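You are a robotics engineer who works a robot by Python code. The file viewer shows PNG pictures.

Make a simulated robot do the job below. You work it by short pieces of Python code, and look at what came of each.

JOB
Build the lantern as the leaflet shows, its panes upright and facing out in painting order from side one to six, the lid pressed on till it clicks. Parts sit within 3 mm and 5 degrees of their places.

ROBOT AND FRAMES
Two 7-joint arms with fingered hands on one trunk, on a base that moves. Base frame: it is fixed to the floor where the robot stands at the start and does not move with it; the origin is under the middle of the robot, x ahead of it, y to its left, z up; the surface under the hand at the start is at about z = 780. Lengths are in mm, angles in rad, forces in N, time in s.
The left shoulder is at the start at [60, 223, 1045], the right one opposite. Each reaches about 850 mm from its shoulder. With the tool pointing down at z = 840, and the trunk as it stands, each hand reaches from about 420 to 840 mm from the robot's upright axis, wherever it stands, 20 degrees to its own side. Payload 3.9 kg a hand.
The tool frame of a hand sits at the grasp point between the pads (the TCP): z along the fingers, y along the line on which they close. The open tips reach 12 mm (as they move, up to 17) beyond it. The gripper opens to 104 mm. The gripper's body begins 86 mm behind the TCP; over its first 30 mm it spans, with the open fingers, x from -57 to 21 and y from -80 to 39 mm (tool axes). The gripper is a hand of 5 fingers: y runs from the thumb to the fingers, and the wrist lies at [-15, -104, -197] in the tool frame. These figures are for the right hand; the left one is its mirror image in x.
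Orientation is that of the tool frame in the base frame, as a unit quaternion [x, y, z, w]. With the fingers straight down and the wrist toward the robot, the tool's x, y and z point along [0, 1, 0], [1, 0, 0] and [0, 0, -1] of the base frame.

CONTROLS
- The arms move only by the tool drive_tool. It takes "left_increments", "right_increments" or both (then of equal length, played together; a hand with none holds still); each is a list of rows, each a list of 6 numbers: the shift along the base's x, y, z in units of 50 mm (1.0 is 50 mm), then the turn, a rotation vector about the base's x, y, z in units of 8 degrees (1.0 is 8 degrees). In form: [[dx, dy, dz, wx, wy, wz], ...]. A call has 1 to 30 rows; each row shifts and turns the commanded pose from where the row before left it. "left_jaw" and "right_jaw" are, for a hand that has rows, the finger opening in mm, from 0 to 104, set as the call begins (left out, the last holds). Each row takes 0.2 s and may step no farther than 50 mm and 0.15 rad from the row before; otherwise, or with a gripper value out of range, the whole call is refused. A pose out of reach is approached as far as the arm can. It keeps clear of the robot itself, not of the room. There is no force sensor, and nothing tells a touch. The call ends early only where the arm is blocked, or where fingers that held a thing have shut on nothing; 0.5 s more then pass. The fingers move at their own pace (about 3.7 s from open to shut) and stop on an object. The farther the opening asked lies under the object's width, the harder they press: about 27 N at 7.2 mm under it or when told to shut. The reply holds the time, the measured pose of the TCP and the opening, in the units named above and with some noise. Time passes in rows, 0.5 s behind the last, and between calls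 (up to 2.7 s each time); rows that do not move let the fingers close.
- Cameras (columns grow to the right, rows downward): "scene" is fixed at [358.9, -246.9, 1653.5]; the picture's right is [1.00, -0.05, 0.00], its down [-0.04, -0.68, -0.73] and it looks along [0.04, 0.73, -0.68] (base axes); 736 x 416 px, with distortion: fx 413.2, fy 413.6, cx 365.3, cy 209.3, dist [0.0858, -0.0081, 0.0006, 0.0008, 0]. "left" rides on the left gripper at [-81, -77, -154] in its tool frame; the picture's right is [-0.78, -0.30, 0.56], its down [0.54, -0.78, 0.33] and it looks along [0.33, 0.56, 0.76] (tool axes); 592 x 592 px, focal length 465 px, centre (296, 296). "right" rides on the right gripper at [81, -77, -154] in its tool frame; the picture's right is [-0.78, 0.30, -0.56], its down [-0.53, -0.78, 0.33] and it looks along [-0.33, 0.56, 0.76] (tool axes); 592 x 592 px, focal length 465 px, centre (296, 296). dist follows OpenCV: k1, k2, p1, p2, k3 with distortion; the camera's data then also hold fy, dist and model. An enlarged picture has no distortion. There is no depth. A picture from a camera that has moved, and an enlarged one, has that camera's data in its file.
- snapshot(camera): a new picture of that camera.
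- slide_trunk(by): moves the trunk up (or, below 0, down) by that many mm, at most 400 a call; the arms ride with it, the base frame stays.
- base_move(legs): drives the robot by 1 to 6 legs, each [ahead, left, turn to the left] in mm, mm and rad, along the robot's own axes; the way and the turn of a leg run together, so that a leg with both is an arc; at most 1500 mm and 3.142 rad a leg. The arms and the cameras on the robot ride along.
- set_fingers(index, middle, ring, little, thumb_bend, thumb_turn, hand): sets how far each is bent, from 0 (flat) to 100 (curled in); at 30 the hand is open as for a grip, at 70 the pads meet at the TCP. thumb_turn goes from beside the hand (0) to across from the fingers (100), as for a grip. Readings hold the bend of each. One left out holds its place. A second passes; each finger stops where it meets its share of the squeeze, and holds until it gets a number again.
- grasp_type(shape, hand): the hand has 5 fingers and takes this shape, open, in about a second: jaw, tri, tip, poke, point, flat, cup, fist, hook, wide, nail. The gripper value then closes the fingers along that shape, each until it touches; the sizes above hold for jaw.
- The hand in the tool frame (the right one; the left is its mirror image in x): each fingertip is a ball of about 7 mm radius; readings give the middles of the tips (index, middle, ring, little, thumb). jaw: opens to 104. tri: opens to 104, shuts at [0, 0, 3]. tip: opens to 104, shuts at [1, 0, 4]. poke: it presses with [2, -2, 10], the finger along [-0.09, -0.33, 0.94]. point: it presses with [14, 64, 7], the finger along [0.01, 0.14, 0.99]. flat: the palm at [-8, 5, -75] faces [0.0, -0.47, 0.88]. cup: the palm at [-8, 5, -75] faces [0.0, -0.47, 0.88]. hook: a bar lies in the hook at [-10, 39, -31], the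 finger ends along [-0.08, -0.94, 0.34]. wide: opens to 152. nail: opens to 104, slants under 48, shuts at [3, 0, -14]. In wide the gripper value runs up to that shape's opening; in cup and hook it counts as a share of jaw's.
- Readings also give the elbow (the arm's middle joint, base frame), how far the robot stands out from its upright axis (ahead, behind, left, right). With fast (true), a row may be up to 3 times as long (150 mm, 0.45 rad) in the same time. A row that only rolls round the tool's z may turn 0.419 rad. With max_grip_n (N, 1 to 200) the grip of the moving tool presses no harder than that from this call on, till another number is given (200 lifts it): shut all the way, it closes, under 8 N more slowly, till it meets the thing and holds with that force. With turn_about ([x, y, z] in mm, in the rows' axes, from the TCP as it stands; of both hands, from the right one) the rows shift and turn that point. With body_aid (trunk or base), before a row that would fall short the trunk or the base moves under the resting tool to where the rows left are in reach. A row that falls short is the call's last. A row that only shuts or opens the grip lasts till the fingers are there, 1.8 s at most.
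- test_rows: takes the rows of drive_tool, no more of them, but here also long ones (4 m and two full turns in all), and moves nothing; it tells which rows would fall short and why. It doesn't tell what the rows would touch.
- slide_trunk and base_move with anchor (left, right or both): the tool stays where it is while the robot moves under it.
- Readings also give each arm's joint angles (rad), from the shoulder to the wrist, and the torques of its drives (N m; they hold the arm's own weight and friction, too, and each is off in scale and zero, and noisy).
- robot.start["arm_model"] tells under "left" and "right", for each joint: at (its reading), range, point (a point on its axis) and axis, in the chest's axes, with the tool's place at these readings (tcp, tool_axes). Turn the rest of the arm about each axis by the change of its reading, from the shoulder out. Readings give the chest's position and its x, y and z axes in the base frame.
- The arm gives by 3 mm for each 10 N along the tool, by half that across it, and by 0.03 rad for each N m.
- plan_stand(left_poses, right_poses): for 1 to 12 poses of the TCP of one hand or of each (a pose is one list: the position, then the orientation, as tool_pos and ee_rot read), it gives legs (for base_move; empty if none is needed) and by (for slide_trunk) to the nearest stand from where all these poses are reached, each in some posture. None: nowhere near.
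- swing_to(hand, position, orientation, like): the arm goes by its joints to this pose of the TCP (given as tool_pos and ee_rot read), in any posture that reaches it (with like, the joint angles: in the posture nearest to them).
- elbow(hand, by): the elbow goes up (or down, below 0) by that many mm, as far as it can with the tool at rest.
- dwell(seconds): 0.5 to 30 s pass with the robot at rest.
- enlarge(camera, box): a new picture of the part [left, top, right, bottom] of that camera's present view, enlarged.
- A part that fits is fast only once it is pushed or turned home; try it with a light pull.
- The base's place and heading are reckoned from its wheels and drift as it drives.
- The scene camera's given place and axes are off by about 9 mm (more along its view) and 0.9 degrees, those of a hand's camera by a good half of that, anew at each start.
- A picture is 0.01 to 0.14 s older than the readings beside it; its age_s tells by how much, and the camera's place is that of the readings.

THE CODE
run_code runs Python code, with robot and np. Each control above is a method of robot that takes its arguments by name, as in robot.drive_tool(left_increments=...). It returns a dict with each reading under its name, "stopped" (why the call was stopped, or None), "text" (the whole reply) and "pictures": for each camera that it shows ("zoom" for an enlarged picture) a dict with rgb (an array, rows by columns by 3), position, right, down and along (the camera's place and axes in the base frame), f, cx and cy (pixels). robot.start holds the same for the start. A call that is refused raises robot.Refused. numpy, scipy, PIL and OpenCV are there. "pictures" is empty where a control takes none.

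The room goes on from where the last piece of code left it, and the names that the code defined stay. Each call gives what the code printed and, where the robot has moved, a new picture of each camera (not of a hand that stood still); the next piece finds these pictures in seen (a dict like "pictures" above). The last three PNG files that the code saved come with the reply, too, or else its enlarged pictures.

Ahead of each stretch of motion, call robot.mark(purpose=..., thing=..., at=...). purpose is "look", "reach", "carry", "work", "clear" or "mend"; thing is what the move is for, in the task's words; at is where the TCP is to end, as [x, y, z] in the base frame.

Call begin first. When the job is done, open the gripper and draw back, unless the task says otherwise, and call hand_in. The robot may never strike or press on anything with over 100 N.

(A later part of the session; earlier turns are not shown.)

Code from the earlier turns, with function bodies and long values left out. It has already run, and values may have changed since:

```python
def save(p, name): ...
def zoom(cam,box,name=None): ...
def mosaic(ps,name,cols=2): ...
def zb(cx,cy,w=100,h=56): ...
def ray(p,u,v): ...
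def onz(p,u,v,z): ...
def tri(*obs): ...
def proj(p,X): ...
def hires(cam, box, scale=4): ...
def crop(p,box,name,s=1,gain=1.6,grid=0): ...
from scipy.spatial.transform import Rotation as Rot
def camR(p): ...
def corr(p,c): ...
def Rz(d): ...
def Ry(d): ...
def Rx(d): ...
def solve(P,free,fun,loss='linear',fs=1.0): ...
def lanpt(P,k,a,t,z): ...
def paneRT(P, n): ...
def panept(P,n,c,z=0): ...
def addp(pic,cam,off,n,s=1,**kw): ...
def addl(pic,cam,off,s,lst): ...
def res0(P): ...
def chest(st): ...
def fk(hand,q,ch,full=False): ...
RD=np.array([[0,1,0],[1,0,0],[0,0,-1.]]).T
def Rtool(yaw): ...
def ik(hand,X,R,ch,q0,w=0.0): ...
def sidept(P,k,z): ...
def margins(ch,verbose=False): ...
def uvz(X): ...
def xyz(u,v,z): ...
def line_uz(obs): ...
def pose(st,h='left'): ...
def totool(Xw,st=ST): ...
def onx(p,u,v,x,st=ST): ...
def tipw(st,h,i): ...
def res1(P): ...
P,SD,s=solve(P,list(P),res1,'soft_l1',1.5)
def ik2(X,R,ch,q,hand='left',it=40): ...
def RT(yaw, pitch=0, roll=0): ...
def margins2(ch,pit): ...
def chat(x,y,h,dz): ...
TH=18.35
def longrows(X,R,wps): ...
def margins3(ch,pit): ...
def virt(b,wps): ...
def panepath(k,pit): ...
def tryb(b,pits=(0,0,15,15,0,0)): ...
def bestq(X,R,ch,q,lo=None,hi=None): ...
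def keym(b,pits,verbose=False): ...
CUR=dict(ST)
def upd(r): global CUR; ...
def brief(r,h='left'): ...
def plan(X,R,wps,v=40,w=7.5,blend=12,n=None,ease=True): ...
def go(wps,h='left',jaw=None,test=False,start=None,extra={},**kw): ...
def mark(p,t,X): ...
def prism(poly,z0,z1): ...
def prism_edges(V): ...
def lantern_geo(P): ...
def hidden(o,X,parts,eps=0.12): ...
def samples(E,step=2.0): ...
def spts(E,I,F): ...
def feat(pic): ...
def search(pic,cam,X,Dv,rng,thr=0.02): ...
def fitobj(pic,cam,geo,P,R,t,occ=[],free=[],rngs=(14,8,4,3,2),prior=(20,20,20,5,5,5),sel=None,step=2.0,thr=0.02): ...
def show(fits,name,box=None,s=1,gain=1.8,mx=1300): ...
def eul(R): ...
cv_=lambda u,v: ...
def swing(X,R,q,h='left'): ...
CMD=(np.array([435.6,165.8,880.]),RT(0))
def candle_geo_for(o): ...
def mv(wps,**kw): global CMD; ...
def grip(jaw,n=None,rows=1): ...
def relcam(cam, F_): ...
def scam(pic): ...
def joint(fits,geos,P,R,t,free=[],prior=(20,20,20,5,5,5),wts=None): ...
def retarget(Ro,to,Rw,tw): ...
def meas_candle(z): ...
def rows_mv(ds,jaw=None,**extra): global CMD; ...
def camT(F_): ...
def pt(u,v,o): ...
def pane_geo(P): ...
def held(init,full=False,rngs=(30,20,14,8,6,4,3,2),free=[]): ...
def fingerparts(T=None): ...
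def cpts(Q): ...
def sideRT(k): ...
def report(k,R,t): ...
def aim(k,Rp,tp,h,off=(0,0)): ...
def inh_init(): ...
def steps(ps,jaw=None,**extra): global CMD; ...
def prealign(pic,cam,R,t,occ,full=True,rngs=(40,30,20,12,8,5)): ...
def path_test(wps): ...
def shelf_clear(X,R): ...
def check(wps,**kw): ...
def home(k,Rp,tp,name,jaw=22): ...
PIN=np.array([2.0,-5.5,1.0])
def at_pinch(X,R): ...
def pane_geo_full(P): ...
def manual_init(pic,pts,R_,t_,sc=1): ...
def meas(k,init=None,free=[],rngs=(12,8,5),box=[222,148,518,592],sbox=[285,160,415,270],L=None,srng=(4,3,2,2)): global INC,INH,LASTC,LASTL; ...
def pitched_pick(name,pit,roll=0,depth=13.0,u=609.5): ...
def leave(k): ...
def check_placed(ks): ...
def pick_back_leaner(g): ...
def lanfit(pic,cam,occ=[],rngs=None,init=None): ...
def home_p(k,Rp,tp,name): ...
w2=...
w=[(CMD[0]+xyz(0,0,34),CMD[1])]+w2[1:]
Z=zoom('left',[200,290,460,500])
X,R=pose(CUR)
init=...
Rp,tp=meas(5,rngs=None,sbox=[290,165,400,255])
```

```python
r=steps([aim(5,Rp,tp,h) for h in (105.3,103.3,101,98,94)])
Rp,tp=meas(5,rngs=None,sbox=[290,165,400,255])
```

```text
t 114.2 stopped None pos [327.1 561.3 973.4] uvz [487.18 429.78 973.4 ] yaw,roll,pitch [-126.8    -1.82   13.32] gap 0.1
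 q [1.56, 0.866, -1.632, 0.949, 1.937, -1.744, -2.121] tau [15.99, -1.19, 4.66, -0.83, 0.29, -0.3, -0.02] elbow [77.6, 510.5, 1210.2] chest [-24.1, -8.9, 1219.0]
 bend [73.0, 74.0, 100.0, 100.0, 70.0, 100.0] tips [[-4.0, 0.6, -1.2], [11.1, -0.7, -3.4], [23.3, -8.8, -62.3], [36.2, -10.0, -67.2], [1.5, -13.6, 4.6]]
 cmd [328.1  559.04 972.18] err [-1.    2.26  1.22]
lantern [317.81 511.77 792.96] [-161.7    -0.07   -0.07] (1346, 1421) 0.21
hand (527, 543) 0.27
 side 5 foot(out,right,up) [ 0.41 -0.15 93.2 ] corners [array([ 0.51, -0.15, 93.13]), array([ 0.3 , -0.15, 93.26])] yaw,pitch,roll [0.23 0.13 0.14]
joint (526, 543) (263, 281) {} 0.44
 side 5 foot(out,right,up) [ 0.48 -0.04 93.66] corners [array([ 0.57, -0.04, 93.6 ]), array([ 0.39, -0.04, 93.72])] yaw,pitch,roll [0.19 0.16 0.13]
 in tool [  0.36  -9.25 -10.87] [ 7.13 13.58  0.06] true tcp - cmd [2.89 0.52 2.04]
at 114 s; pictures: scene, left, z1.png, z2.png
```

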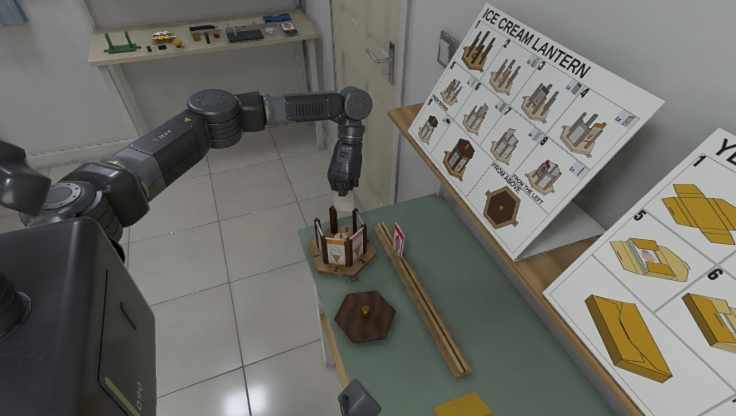

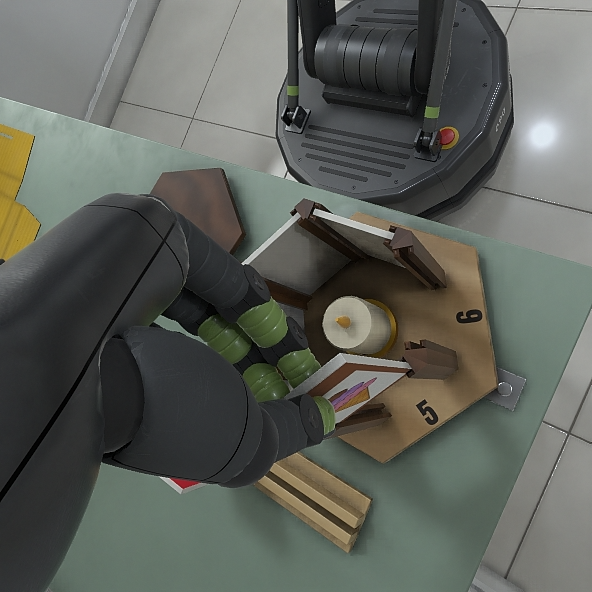

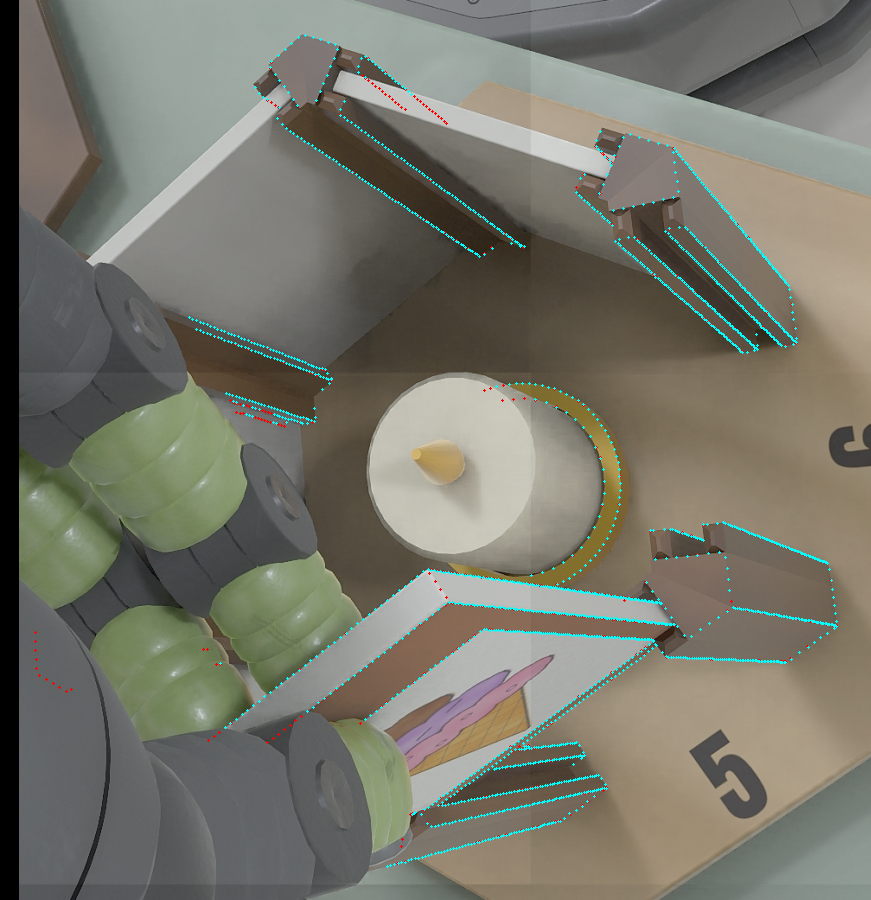

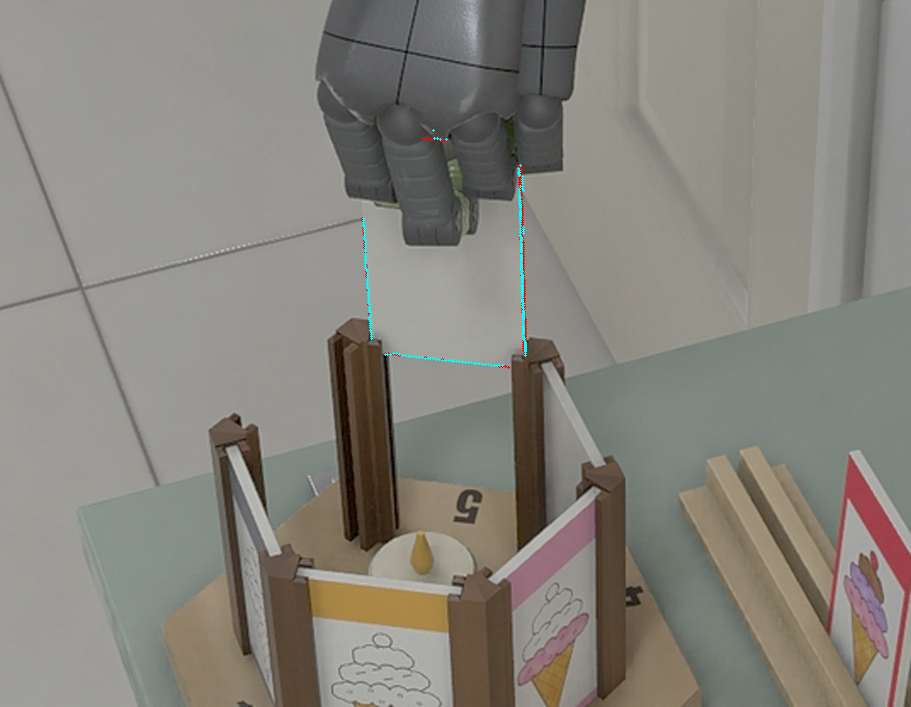

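```python
r=home_p(5,Rp,tp,'pane five (brown)')
g=pitched_pick('red',14,0)
lv=leave(5)
w1=[lv[1],(xyz(535,375,938),RT(-60,14,0)),(g[0]+[0,0,38],g[1])]
ps=[lv[0]]+plan(*lv[0],w1,v=36,w=8,blend=6)
print(len(ps),min(shelf_clear(*p) for p in ps))
w2=[(g[0]+xyz(-1,0,30),g[1]),at_pinch(xyz(562,305,1004),RT(-8,14,0)),at_pinch(sidept(P,6,1000),RT(-64,13.3,-2))]
path_test([lv[0]]+w1+[g]+w2+[at_pinch(sidept(P,6,880),RT(-64,13,-2))])
print([shelf_clear(*p)[0] for p in plan(*g,w2,v=34,blend=7)])
```

```text
t 116.4 stopped None pos [327.3 561.2 879.8] uvz [487.33 429.62 879.8 ] yaw,roll,pitch [-126.86   -1.28   13.52] gap 0.1
 q [1.407, 0.82, -1.67, 0.869, 1.948, -1.576, -2.215] tau [14.61, 0.87, 3.51, -0.83, 0.15, -0.15, -0.02] elbow [88.8, 507.2, 1171.4] chest [-23.2, -7.9, 1215.2]
 bend [73.0, 74.0, 100.0, 100.0, 70.0, 100.0] tips [[-4.8, 0.2, -0.9], [11.1, -0.7, -3.4], [23.3, -8.8, -62.3], [36.2, -10.0, -67.2], [1.5, -13.6, 4.6]]
 cmd [327.71 558.4  877.29] err [-0.41  2.8   2.51]
t 117.7 stopped None pos [326.7 560.6 878.3] uvz [486.58 429.24 878.3 ] yaw,roll,pitch [-126.86   -1.28   13.52] gap 22.0
 q [1.405, 0.82, -1.672, 0.869, 1.948, -1.574, -2.215] tau [16.17, 0.95, 4.1, -1.51, 0.05, -0.28, -0.01] elbow [90.9, 505.3, 1170.2] chest [-23.1, -7.8, 1215.1]
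 bend [73.0, 74.0, 100.0, 100.0, 57.0, 100.0] tips [[-3.9, 0.6, -0.7], [11.1, -0.7, -3.4], [23.3, -8.8, -62.3], [36.2, -10.0, -67.2], [1.4, -34.7, 2.9]]
20 (29, 1)
every row is in reach
[38, 31, 37, 23, 19, 32, 45, 60, 75, 92, 109, 126, 133]
at 118 s; pictures: scene, left
```

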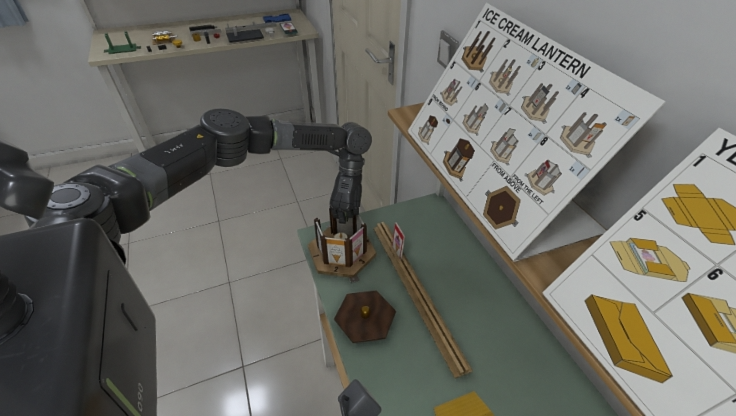

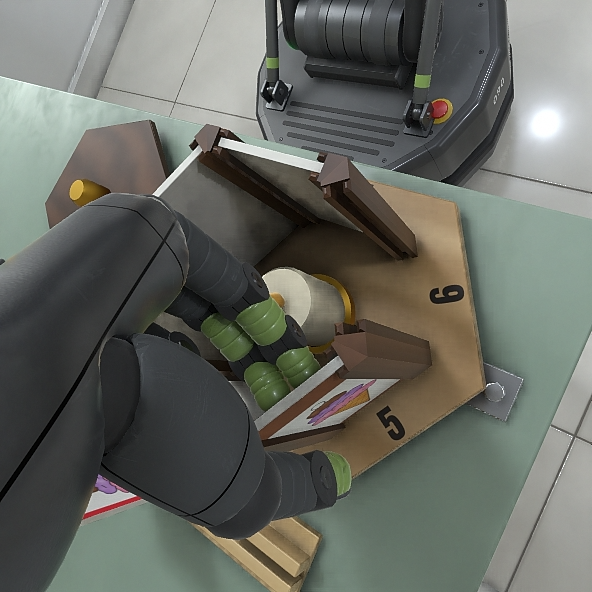

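```python
mark('reach','pane six (red)',g[0])
r=steps(ps)
if r and not r['stopped']: r=pick_back_leaner(g)
crop(zoom('left',[200,290,460,500]),[0,0,592,592],'z1.png',s=1.5)
check_placed([2,3,4,5])
```

```text
t 122.5 stopped None pos [481.6 490.5 908.5] uvz [611.53 313.94 908.5 ] yaw,roll,pitch [-0.05 -0.02 14.16] gap 17.3
 q [1.6, 0.668, -1.929, 1.077, 1.574, -0.902, 0.452] tau [18.83, -1.01, 5.19, -1.38, -0.11, 0.44, 0.03] elbow [134.1, 481.8, 1212.0] chest [-22.6, -8.6, 1215.3]
 bend [73.0, 74.0, 100.0, 100.0, 58.0, 100.0] tips [[-4.3, 1.1, 0.3], [10.9, -1.2, -2.8], [23.3, -8.8, -62.3], [36.2, -10.0, -67.2], [2.2, -30.0, 4.3]]
 cmd [480.95 487.71 907.69] err [0.65 2.79 0.81]
t 123.3 stopped None pos [481.8 490.1 908.9] uvz [611.59 313.5  908.9 ] yaw,roll,pitch [-0.15 -0.04 14.15] gap 14.3
 q [1.6, 0.668, -1.927, 1.077, 1.574, -0.904, 0.45] tau [18.69, -1.04, 5.13, -1.92, -0.2, 0.39, -0.02] elbow [133.8, 482.5, 1210.6] chest [-22.5, -8.7, 1215.4]
 bend [74.0, 74.0, 100.0, 100.0, 58.0, 100.0] tips [[-5.6, -1.9, -2.3], [10.9, -1.2, -2.8], [23.3, -8.8, -62.3], [36.2, -10.0, -67.2], [2.2, -30.0, 4.3]]
t 125.0 stopped None pos [480.9 490.3 869.6] uvz [610.8  313.97 869.6 ] yaw,roll,pitch [-0.14 -0.06 14.  ] gap 14.3
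 q [1.52, 0.644, -1.916, 1.026, 1.553, -0.845, 0.443] tau [19.13, -0.17, 4.57, -1.73, -0.2, 0.34, 0.04] elbow [139.6, 471.0, 1189.4] chest [-22.6, -8.7, 1215.4]
 bend [74.0, 74.0, 100.0, 100.0, 58.0, 100.0] tips [[-5.6, -1.9, -2.3], [10.9, -1.2, -2.8], [23.3, -8.8, -62.3], [36.2, -10.0, -67.2], [2.2, -30.0, 4.3]]
 cmd [480.95 487.71 869.69] err [-0.05  2.59 -0.09]
t 126.2 stopped None pos [480.  489.1 870.4] uvz [609.57 313.12 870.4 ] yaw,roll,pitch [-0.15 -0.04 14.15] gap 0.2
 q [1.52, 0.644, -1.915, 1.025, 1.555, -0.846, 0.44] tau [17.66, -0.51, 4.76, -1.59, -0.1, 0.32, 0.07] elbow [139.6, 471.0, 1189.4] chest [-22.7, -8.8, 1215.4]
 bend [73.0, 73.0, 100.0, 100.0, 70.0, 100.0] tips [[-6.2, 1.3, -1.4], [8.9, 0.5, -1.4], [23.3, -8.8, -62.3], [36.2, -10.0, -67.2], [-0.6, -11.9, 4.1]]
2 [ 0.   -0.   -0.17] (235, 236) 0.21
3 [ 0.    0.   -0.36] (224, 226) 0.21
4 [ 0.   -0.    1.56] (108, 108) 0.22
5 [-0.   -0.    0.84] (127, 129) 0.19
at 126 s; pictures: scene, left, z1.png, z2.png
```

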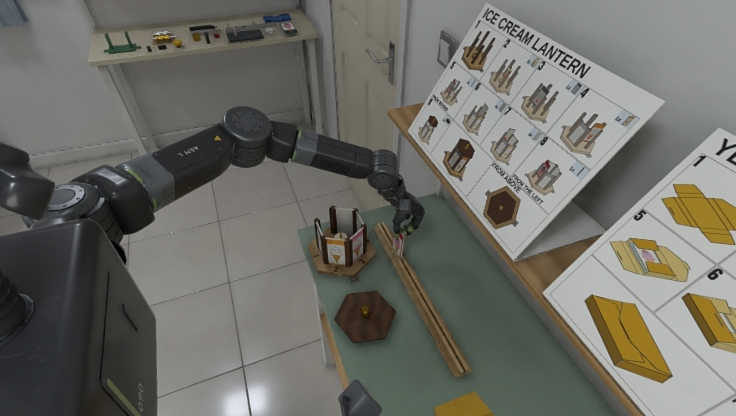

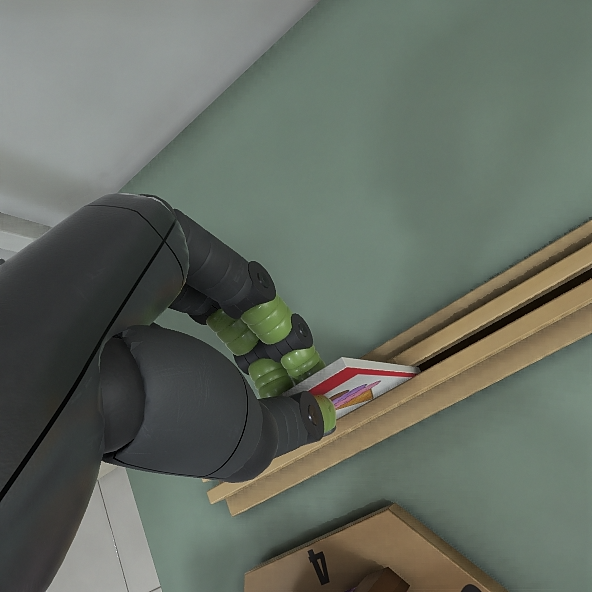

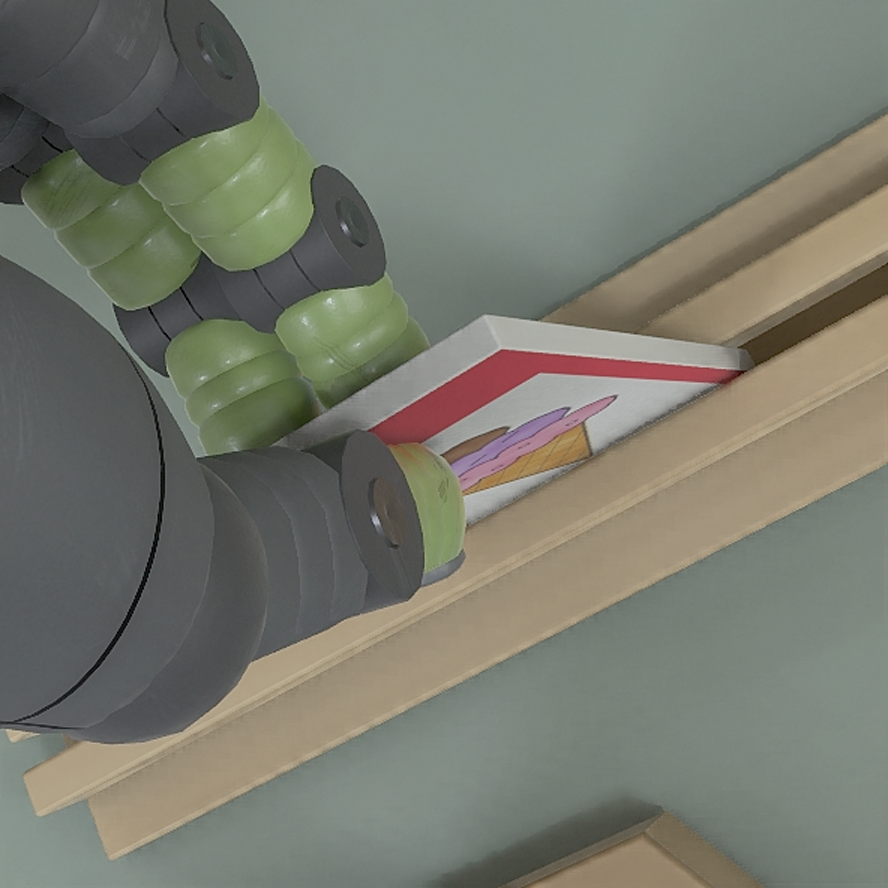

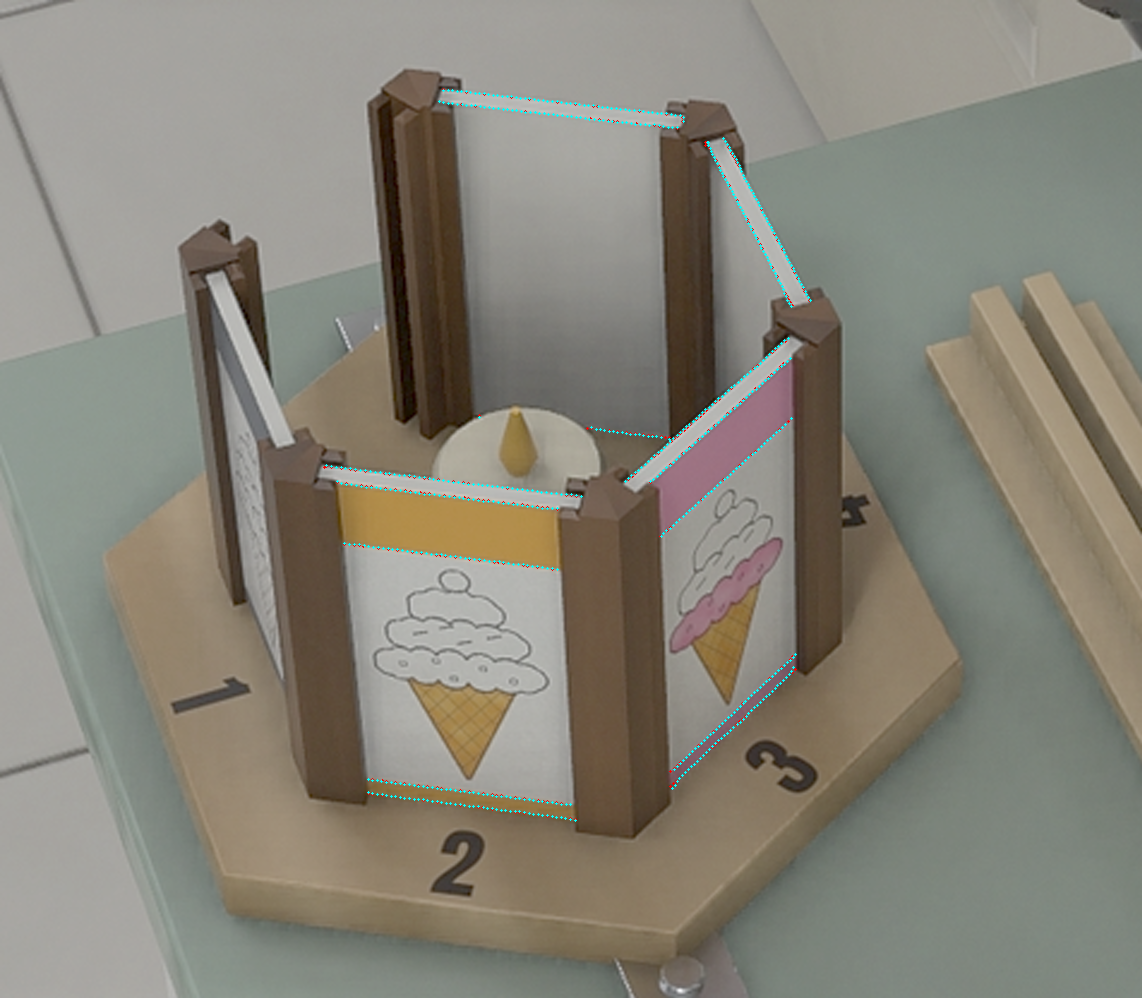

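```python
w=[(CMD[0]+xyz(0,0,34),CMD[1]),at_pinch(xyz(566,303,950),RT(-3,14,0)),at_pinch(xyz(548,305,1010),RT(-10,14,0)),at_pinch(sidept(P,6,1000),RT(-63.5,13.3,-2))]
if check(w,v=34,w=7.8,blend=7)>12:
    mark('carry','pane six (red)',sidept(P,6,880))
    r=mv(w,v=34,w=7.8,blend=7)
Z=zoom('left',[200,290,460,500]);crop(Z,[0,0,592,592],'z1.png',s=2)
```

```text
13 rows; shelf clearance (27, 5)
t 129.5 stopped None pos [ 283.2  545.1 1000.7] uvz [ 440.41  428.22 1000.7 ] yaw,roll,pitch [-63.5   -2.09  13.03] gap 0.5
 q [1.731, 1.232, -1.766, 1.443, 1.99, -1.299, -0.97] tau [12.83, -2.94, 6.28, -0.71, 0.32, 0.08, 0.09] elbow [-37.5, 540.2, 1230.8] chest [-23.8, -7.2, 1215.1]
 bend [73.0, 73.0, 100.0, 100.0, 70.0, 100.0] tips [[-6.5, -0.1, -0.9], [10.5, 0.7, -2.9], [23.3, -8.8, -62.3], [36.2, -10.0, -67.2], [0.5, -12.8, 4.4]]
at 129 s; pictures: scene, left, z1.png
```

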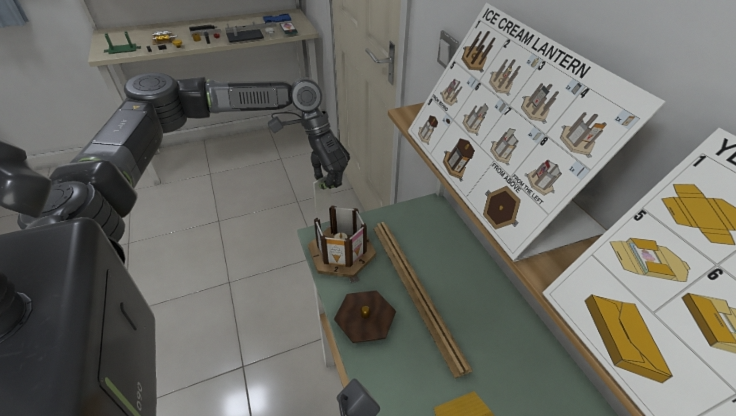

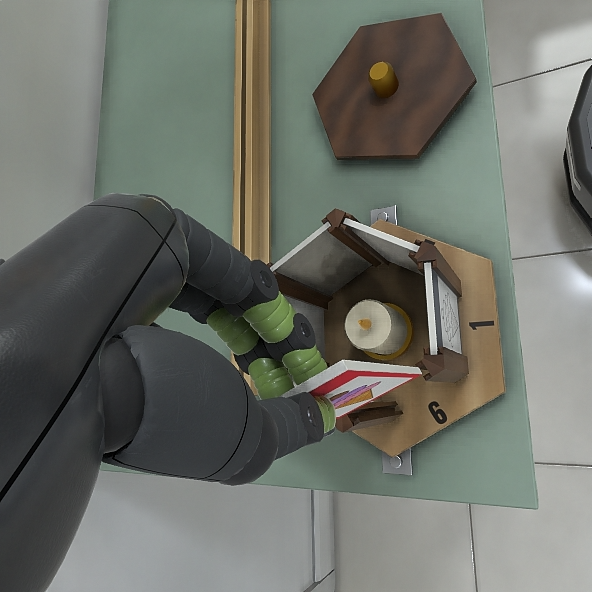

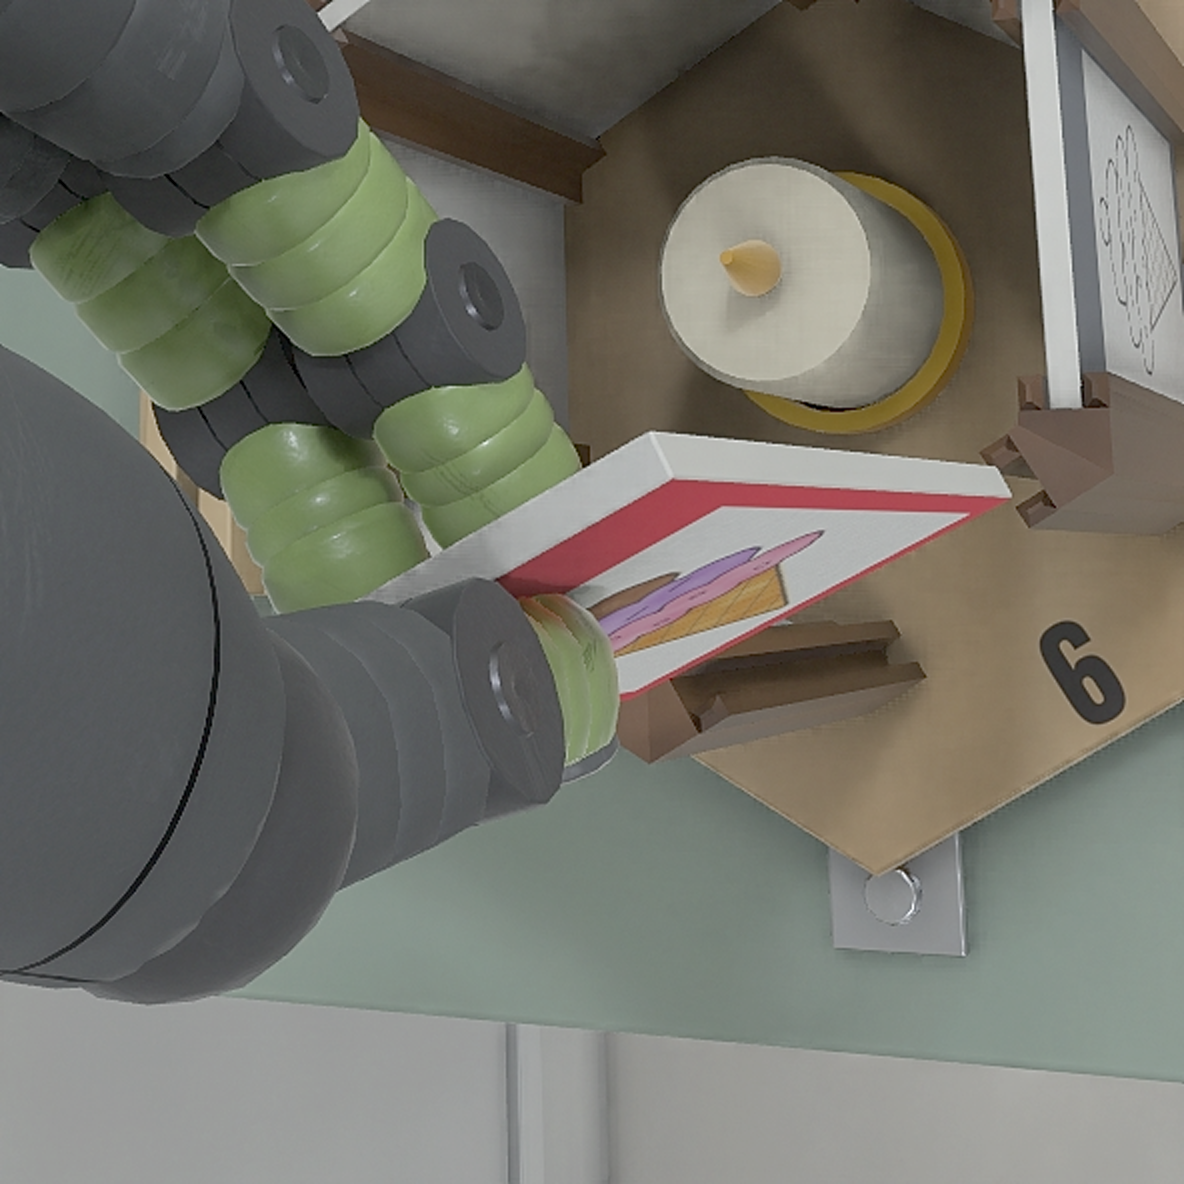

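```python
X,R=pose(CUR)
init=manual_init(Z,[(672,479),(1011,498),None,(720,505),(970,514),None,(651,431),(997,467)],sideRT(6)[0],X+R@PIN+[0,0,13],2)
Rp,tp=meas(6,init,rngs=None,sbox=[275,165,385,255],box=[222,0,518,592])
LLID,CLID=LASTL,LASTC
path_test([aim(6,Rp,tp,h) for h in (106,50,0)])
crop(LLID,[1220,20,1940,680],'z3.png',s=1.7)
```

```text
[ 0.89 -2.43  0.95 -1.26  1.76 -6.73] [-0.17  0.24  0.3   0.51  0.62 -0.26  0.16 -0.61 -0.29 -0.03 -0.61  0.17]
lantern [319.89 509.6  794.51] [-161.61   -0.06    0.03] (1373, 1520) 0.25
hand (478, 580) 0.27
 side 6 foot(out,right,up) [  0.17   0.5  121.93] corners [array([ -2.  ,   0.61, 120.99]), array([  2.34,   0.4 , 122.88])] yaw,pitch,roll [-4.62 -0.35  2.  ]
joint (552, 578) (377, 391) {} 0.32
 side 6 foot(out,right,up) [  0.27   0.57 122.69] corners [array([ -1.85,   0.67, 121.78]), array([  2.39,   0.47, 123.59])] yaw,pitch,roll [-4.52 -0.3   1.92]
 in tool [ -0.06  -8.06 -14.45] [-0.99 12.7  -0.32] true tcp - cmd [2.54 3.45 0.21]
every row is in reach
at 129 s; pictures: scene, z1.png, z2.png, z3.png
```

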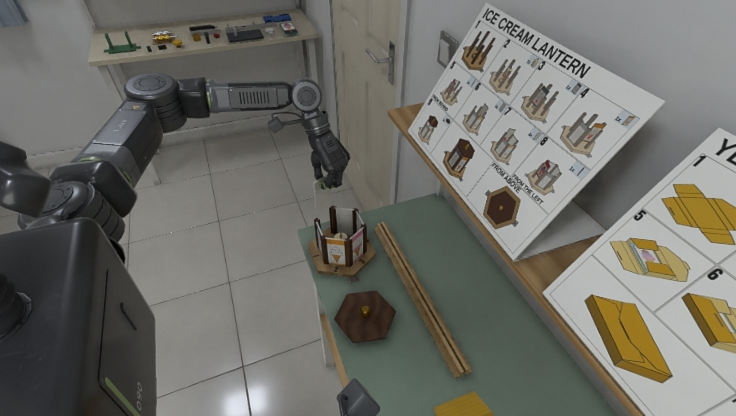

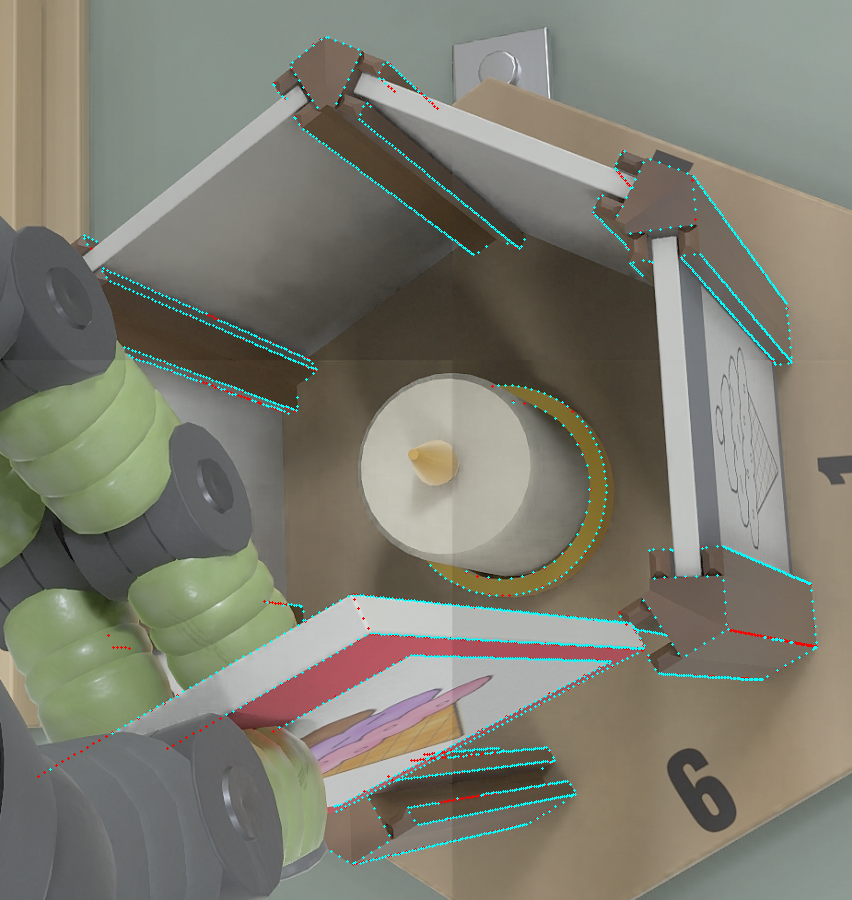

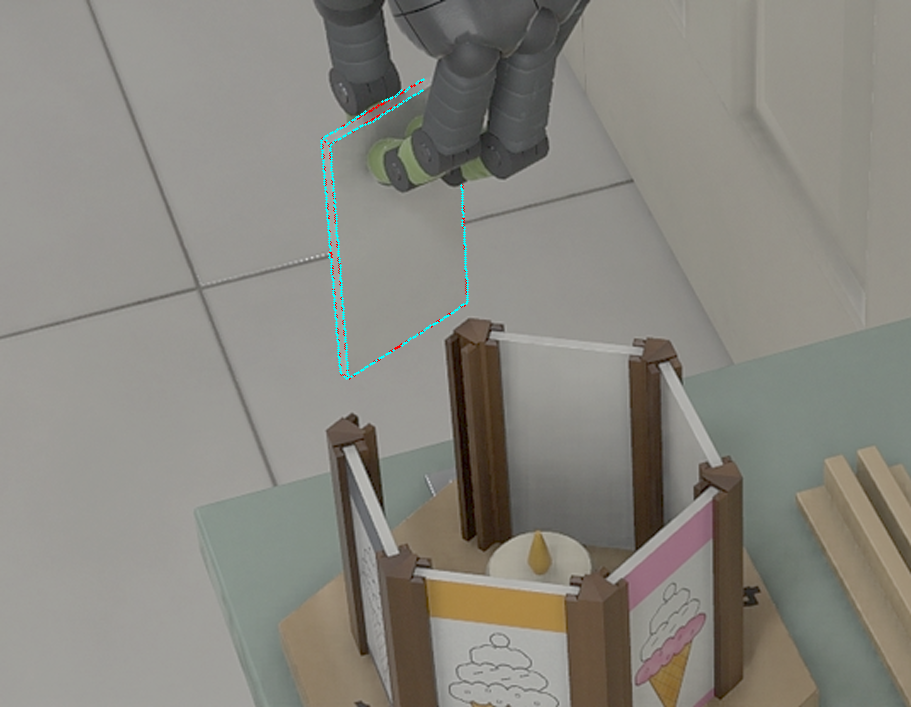

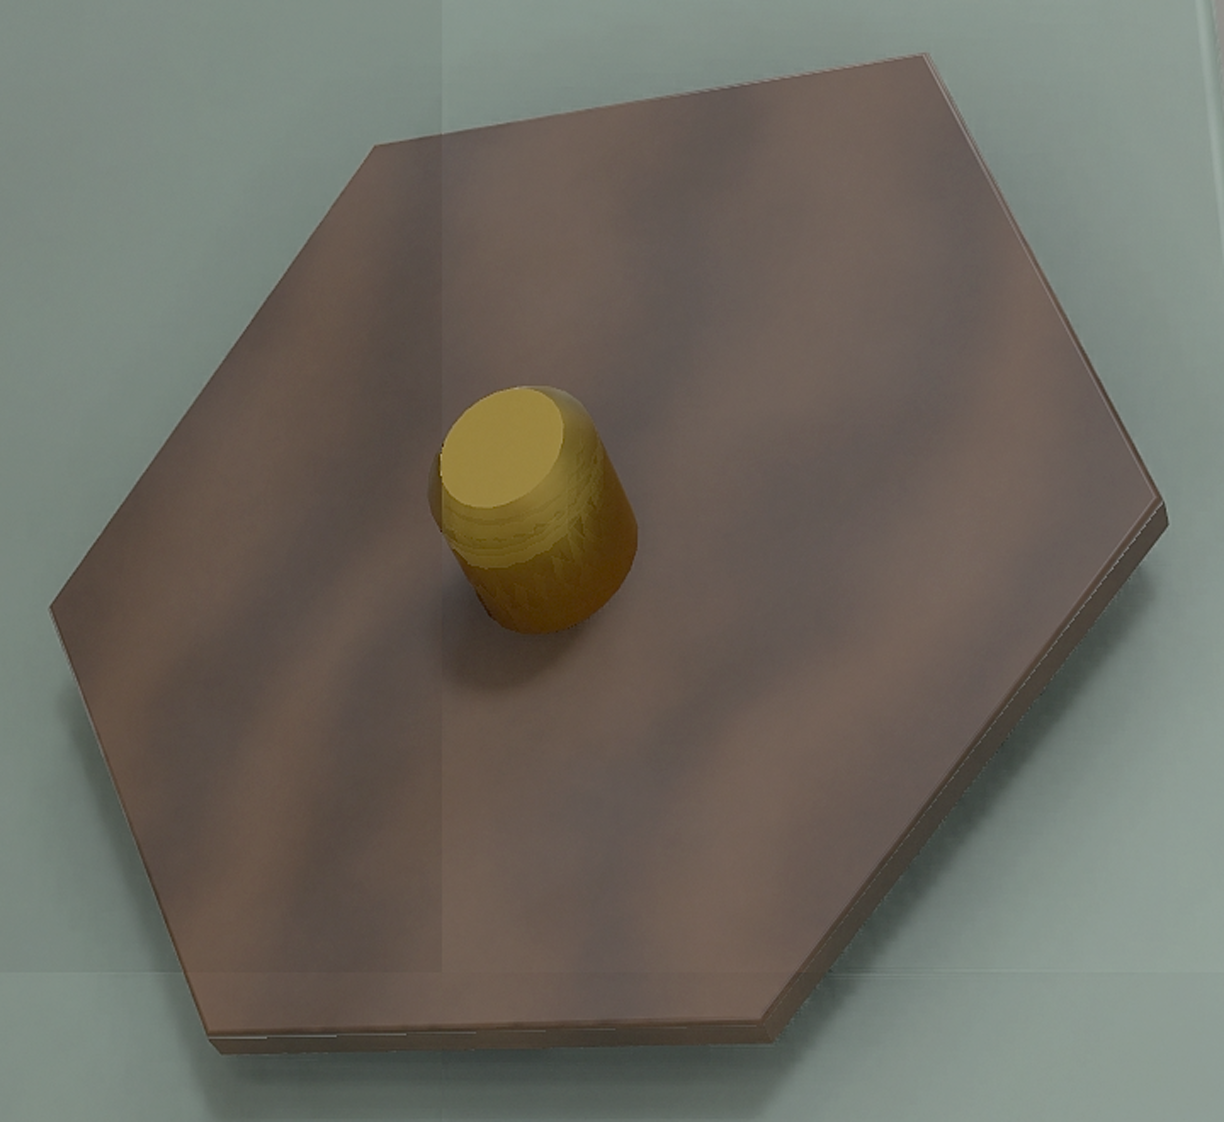

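```python
r=mv([aim(6,Rp,tp,106.5)],v=8,w=2.5)
Rp,tp=meas(6,rngs=None,sbox=[275,165,385,255])
```

```text
t 130.7 stopped None pos [280.7 543.8 984.2] uvz [437.63 427.78 984.2 ] yaw,roll,pitch [-59.09  -0.03  13.15] gap 0.5
 q [1.709, 1.271, -1.777, 1.513, 1.932, -1.204, -0.878] tau [11.6, -2.74, 6.32, -1.0, 0.43, 0.27, -0.01] elbow [-50.6, 542.3, 1227.6] chest [-23.9, -7.2, 1215.1]
 bend [73.0, 73.0, 100.0, 100.0, 70.0, 100.0] tips [[-6.5, -0.1, -0.9], [10.5, 0.7, -2.9], [23.3, -8.8, -62.3], [36.2, -10.0, -67.2], [0.5, -12.8, 4.4]]
lantern [319.86 509.72 792.91] [-161.72   -0.08    0.14] (1410, 1485) 0.27
hand (556, 578) 0.25
 side 6 foot(out,right,up) [  1.39   0.58 106.19] corners [array([  1.4 ,   0.58, 106.18]), array([  1.38,   0.58, 106.21])] yaw,pitch,roll [ 0.02 -0.51  0.03]
joint (556, 577) (383, 398) {} 0.3
 side 6 foot(out,right,up) [  1.44   0.62 106.7 ] corners [array([  1.47,   0.62, 106.72]), array([  1.4 ,   0.62, 106.68])] yaw,pitch,roll [ 0.07 -0.46 -0.03]
 in tool [  0.53  -8.32 -13.23] [-0.93 12.77 -0.14] true tcp - cmd [1.28 2.89 1.64]
at 131 s; pictures: scene, left, z1.png, z2.png
```

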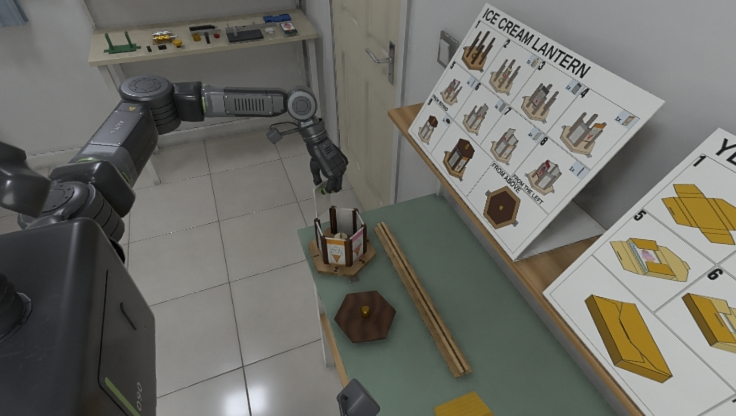

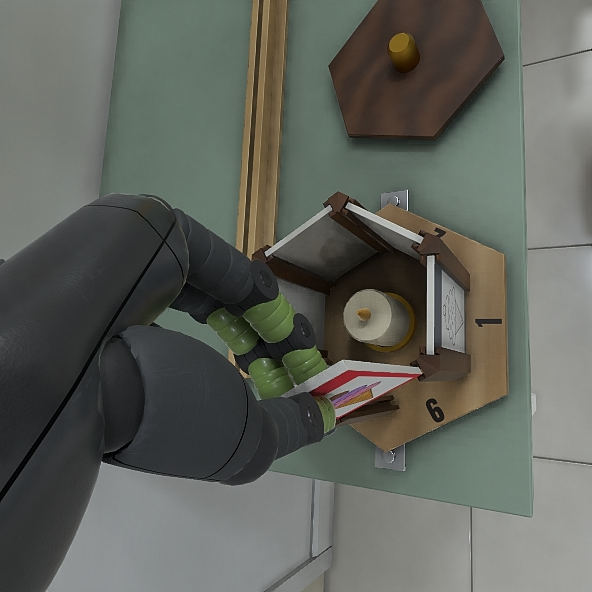

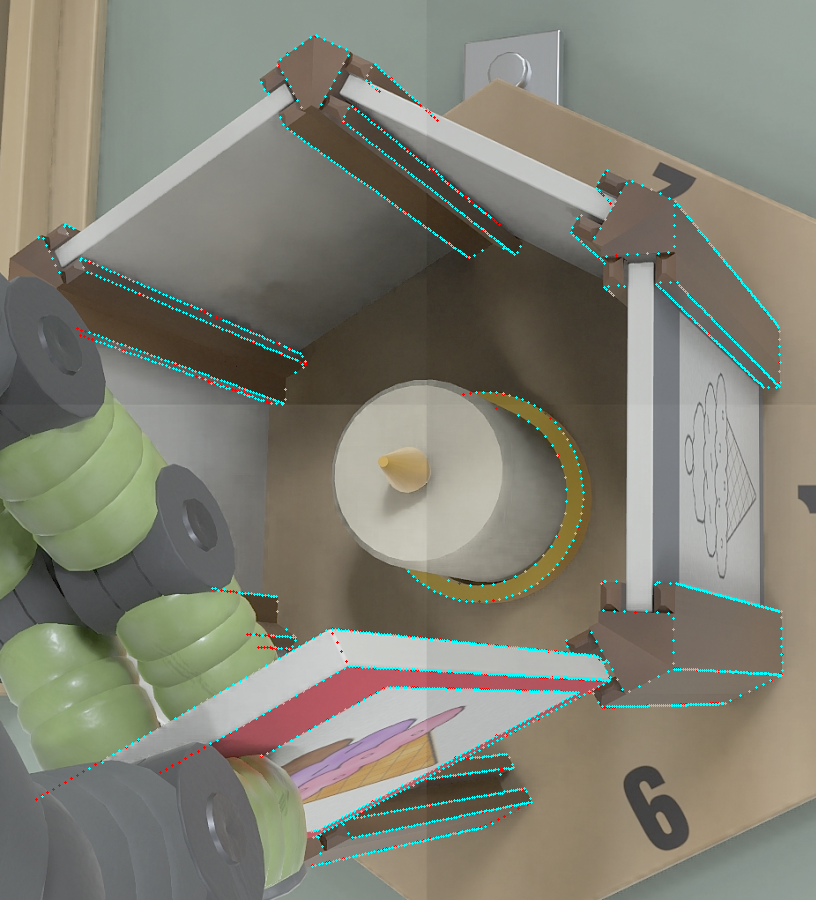

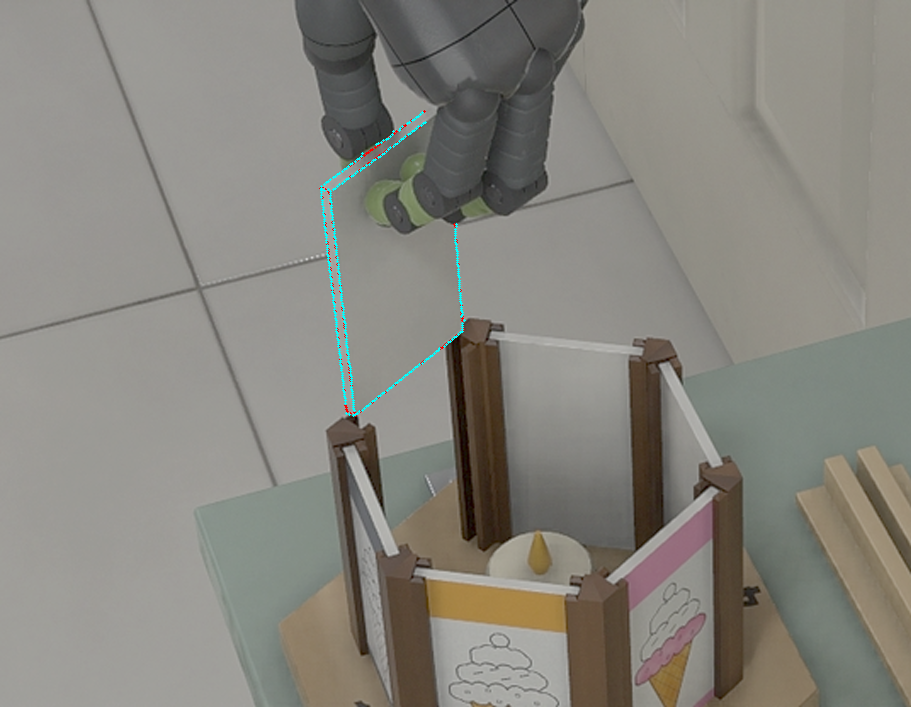

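```python
r=steps([aim(6,Rp,tp,h,(0.35,0.1)) for h in (105.7,103.7,101.3,98,94)])
Rp,tp=meas(6,rngs=None,sbox=[275,165,385,255])
```

```text
t 132.1 stopped None pos [282.2 543.7 971.6] uvz [439.02 427.21 971.6 ] yaw,roll,pitch [-59.01  -0.26  12.37] gap 0.5
 q [1.676, 1.274, -1.778, 1.51, 1.941, -1.169, -0.899] tau [11.59, -1.45, 6.39, -0.66, 0.44, 0.29, 0.0] elbow [-51.9, 544.5, 1222.4] chest [-23.8, -7.1, 1215.1]
 bend [73.0, 73.0, 100.0, 100.0, 70.0, 100.0] tips [[-6.5, -0.1, -0.9], [10.5, 0.7, -2.9], [23.3, -8.8, -62.3], [36.2, -10.0, -67.2], [0.5, -12.8, 4.4]]
 cmd [282.11 540.66 970.88] err [0.09 3.04 0.72]
lantern [320.06 510.   792.73] [-161.6    -0.07    0.04] (1351, 1449) 0.28
hand (523, 553) 0.26
 side 6 foot(out,right,up) [ 0.11  0.34 93.3 ] corners [array([ 0.16,  0.34, 93.53]), array([ 0.05,  0.34, 93.06])] yaw,pitch,roll [ 0.11  0.26 -0.5 ]
joint (522, 551) (341, 362) {} 0.28
 side 6 foot(out,right,up) [ 0.16  0.41 93.77] corners [array([ 0.23,  0.41, 94.02]), array([ 0.09,  0.41, 93.51])] yaw,pitch,roll [ 0.14  0.3  -0.55]
 in tool [ -1.1   -9.   -12.71] [-0.82 12.66 -0.89] true tcp - cmd [1.89 2.79 1.78]
at 132 s; pictures: scene, left, z1.png, z2.png
```

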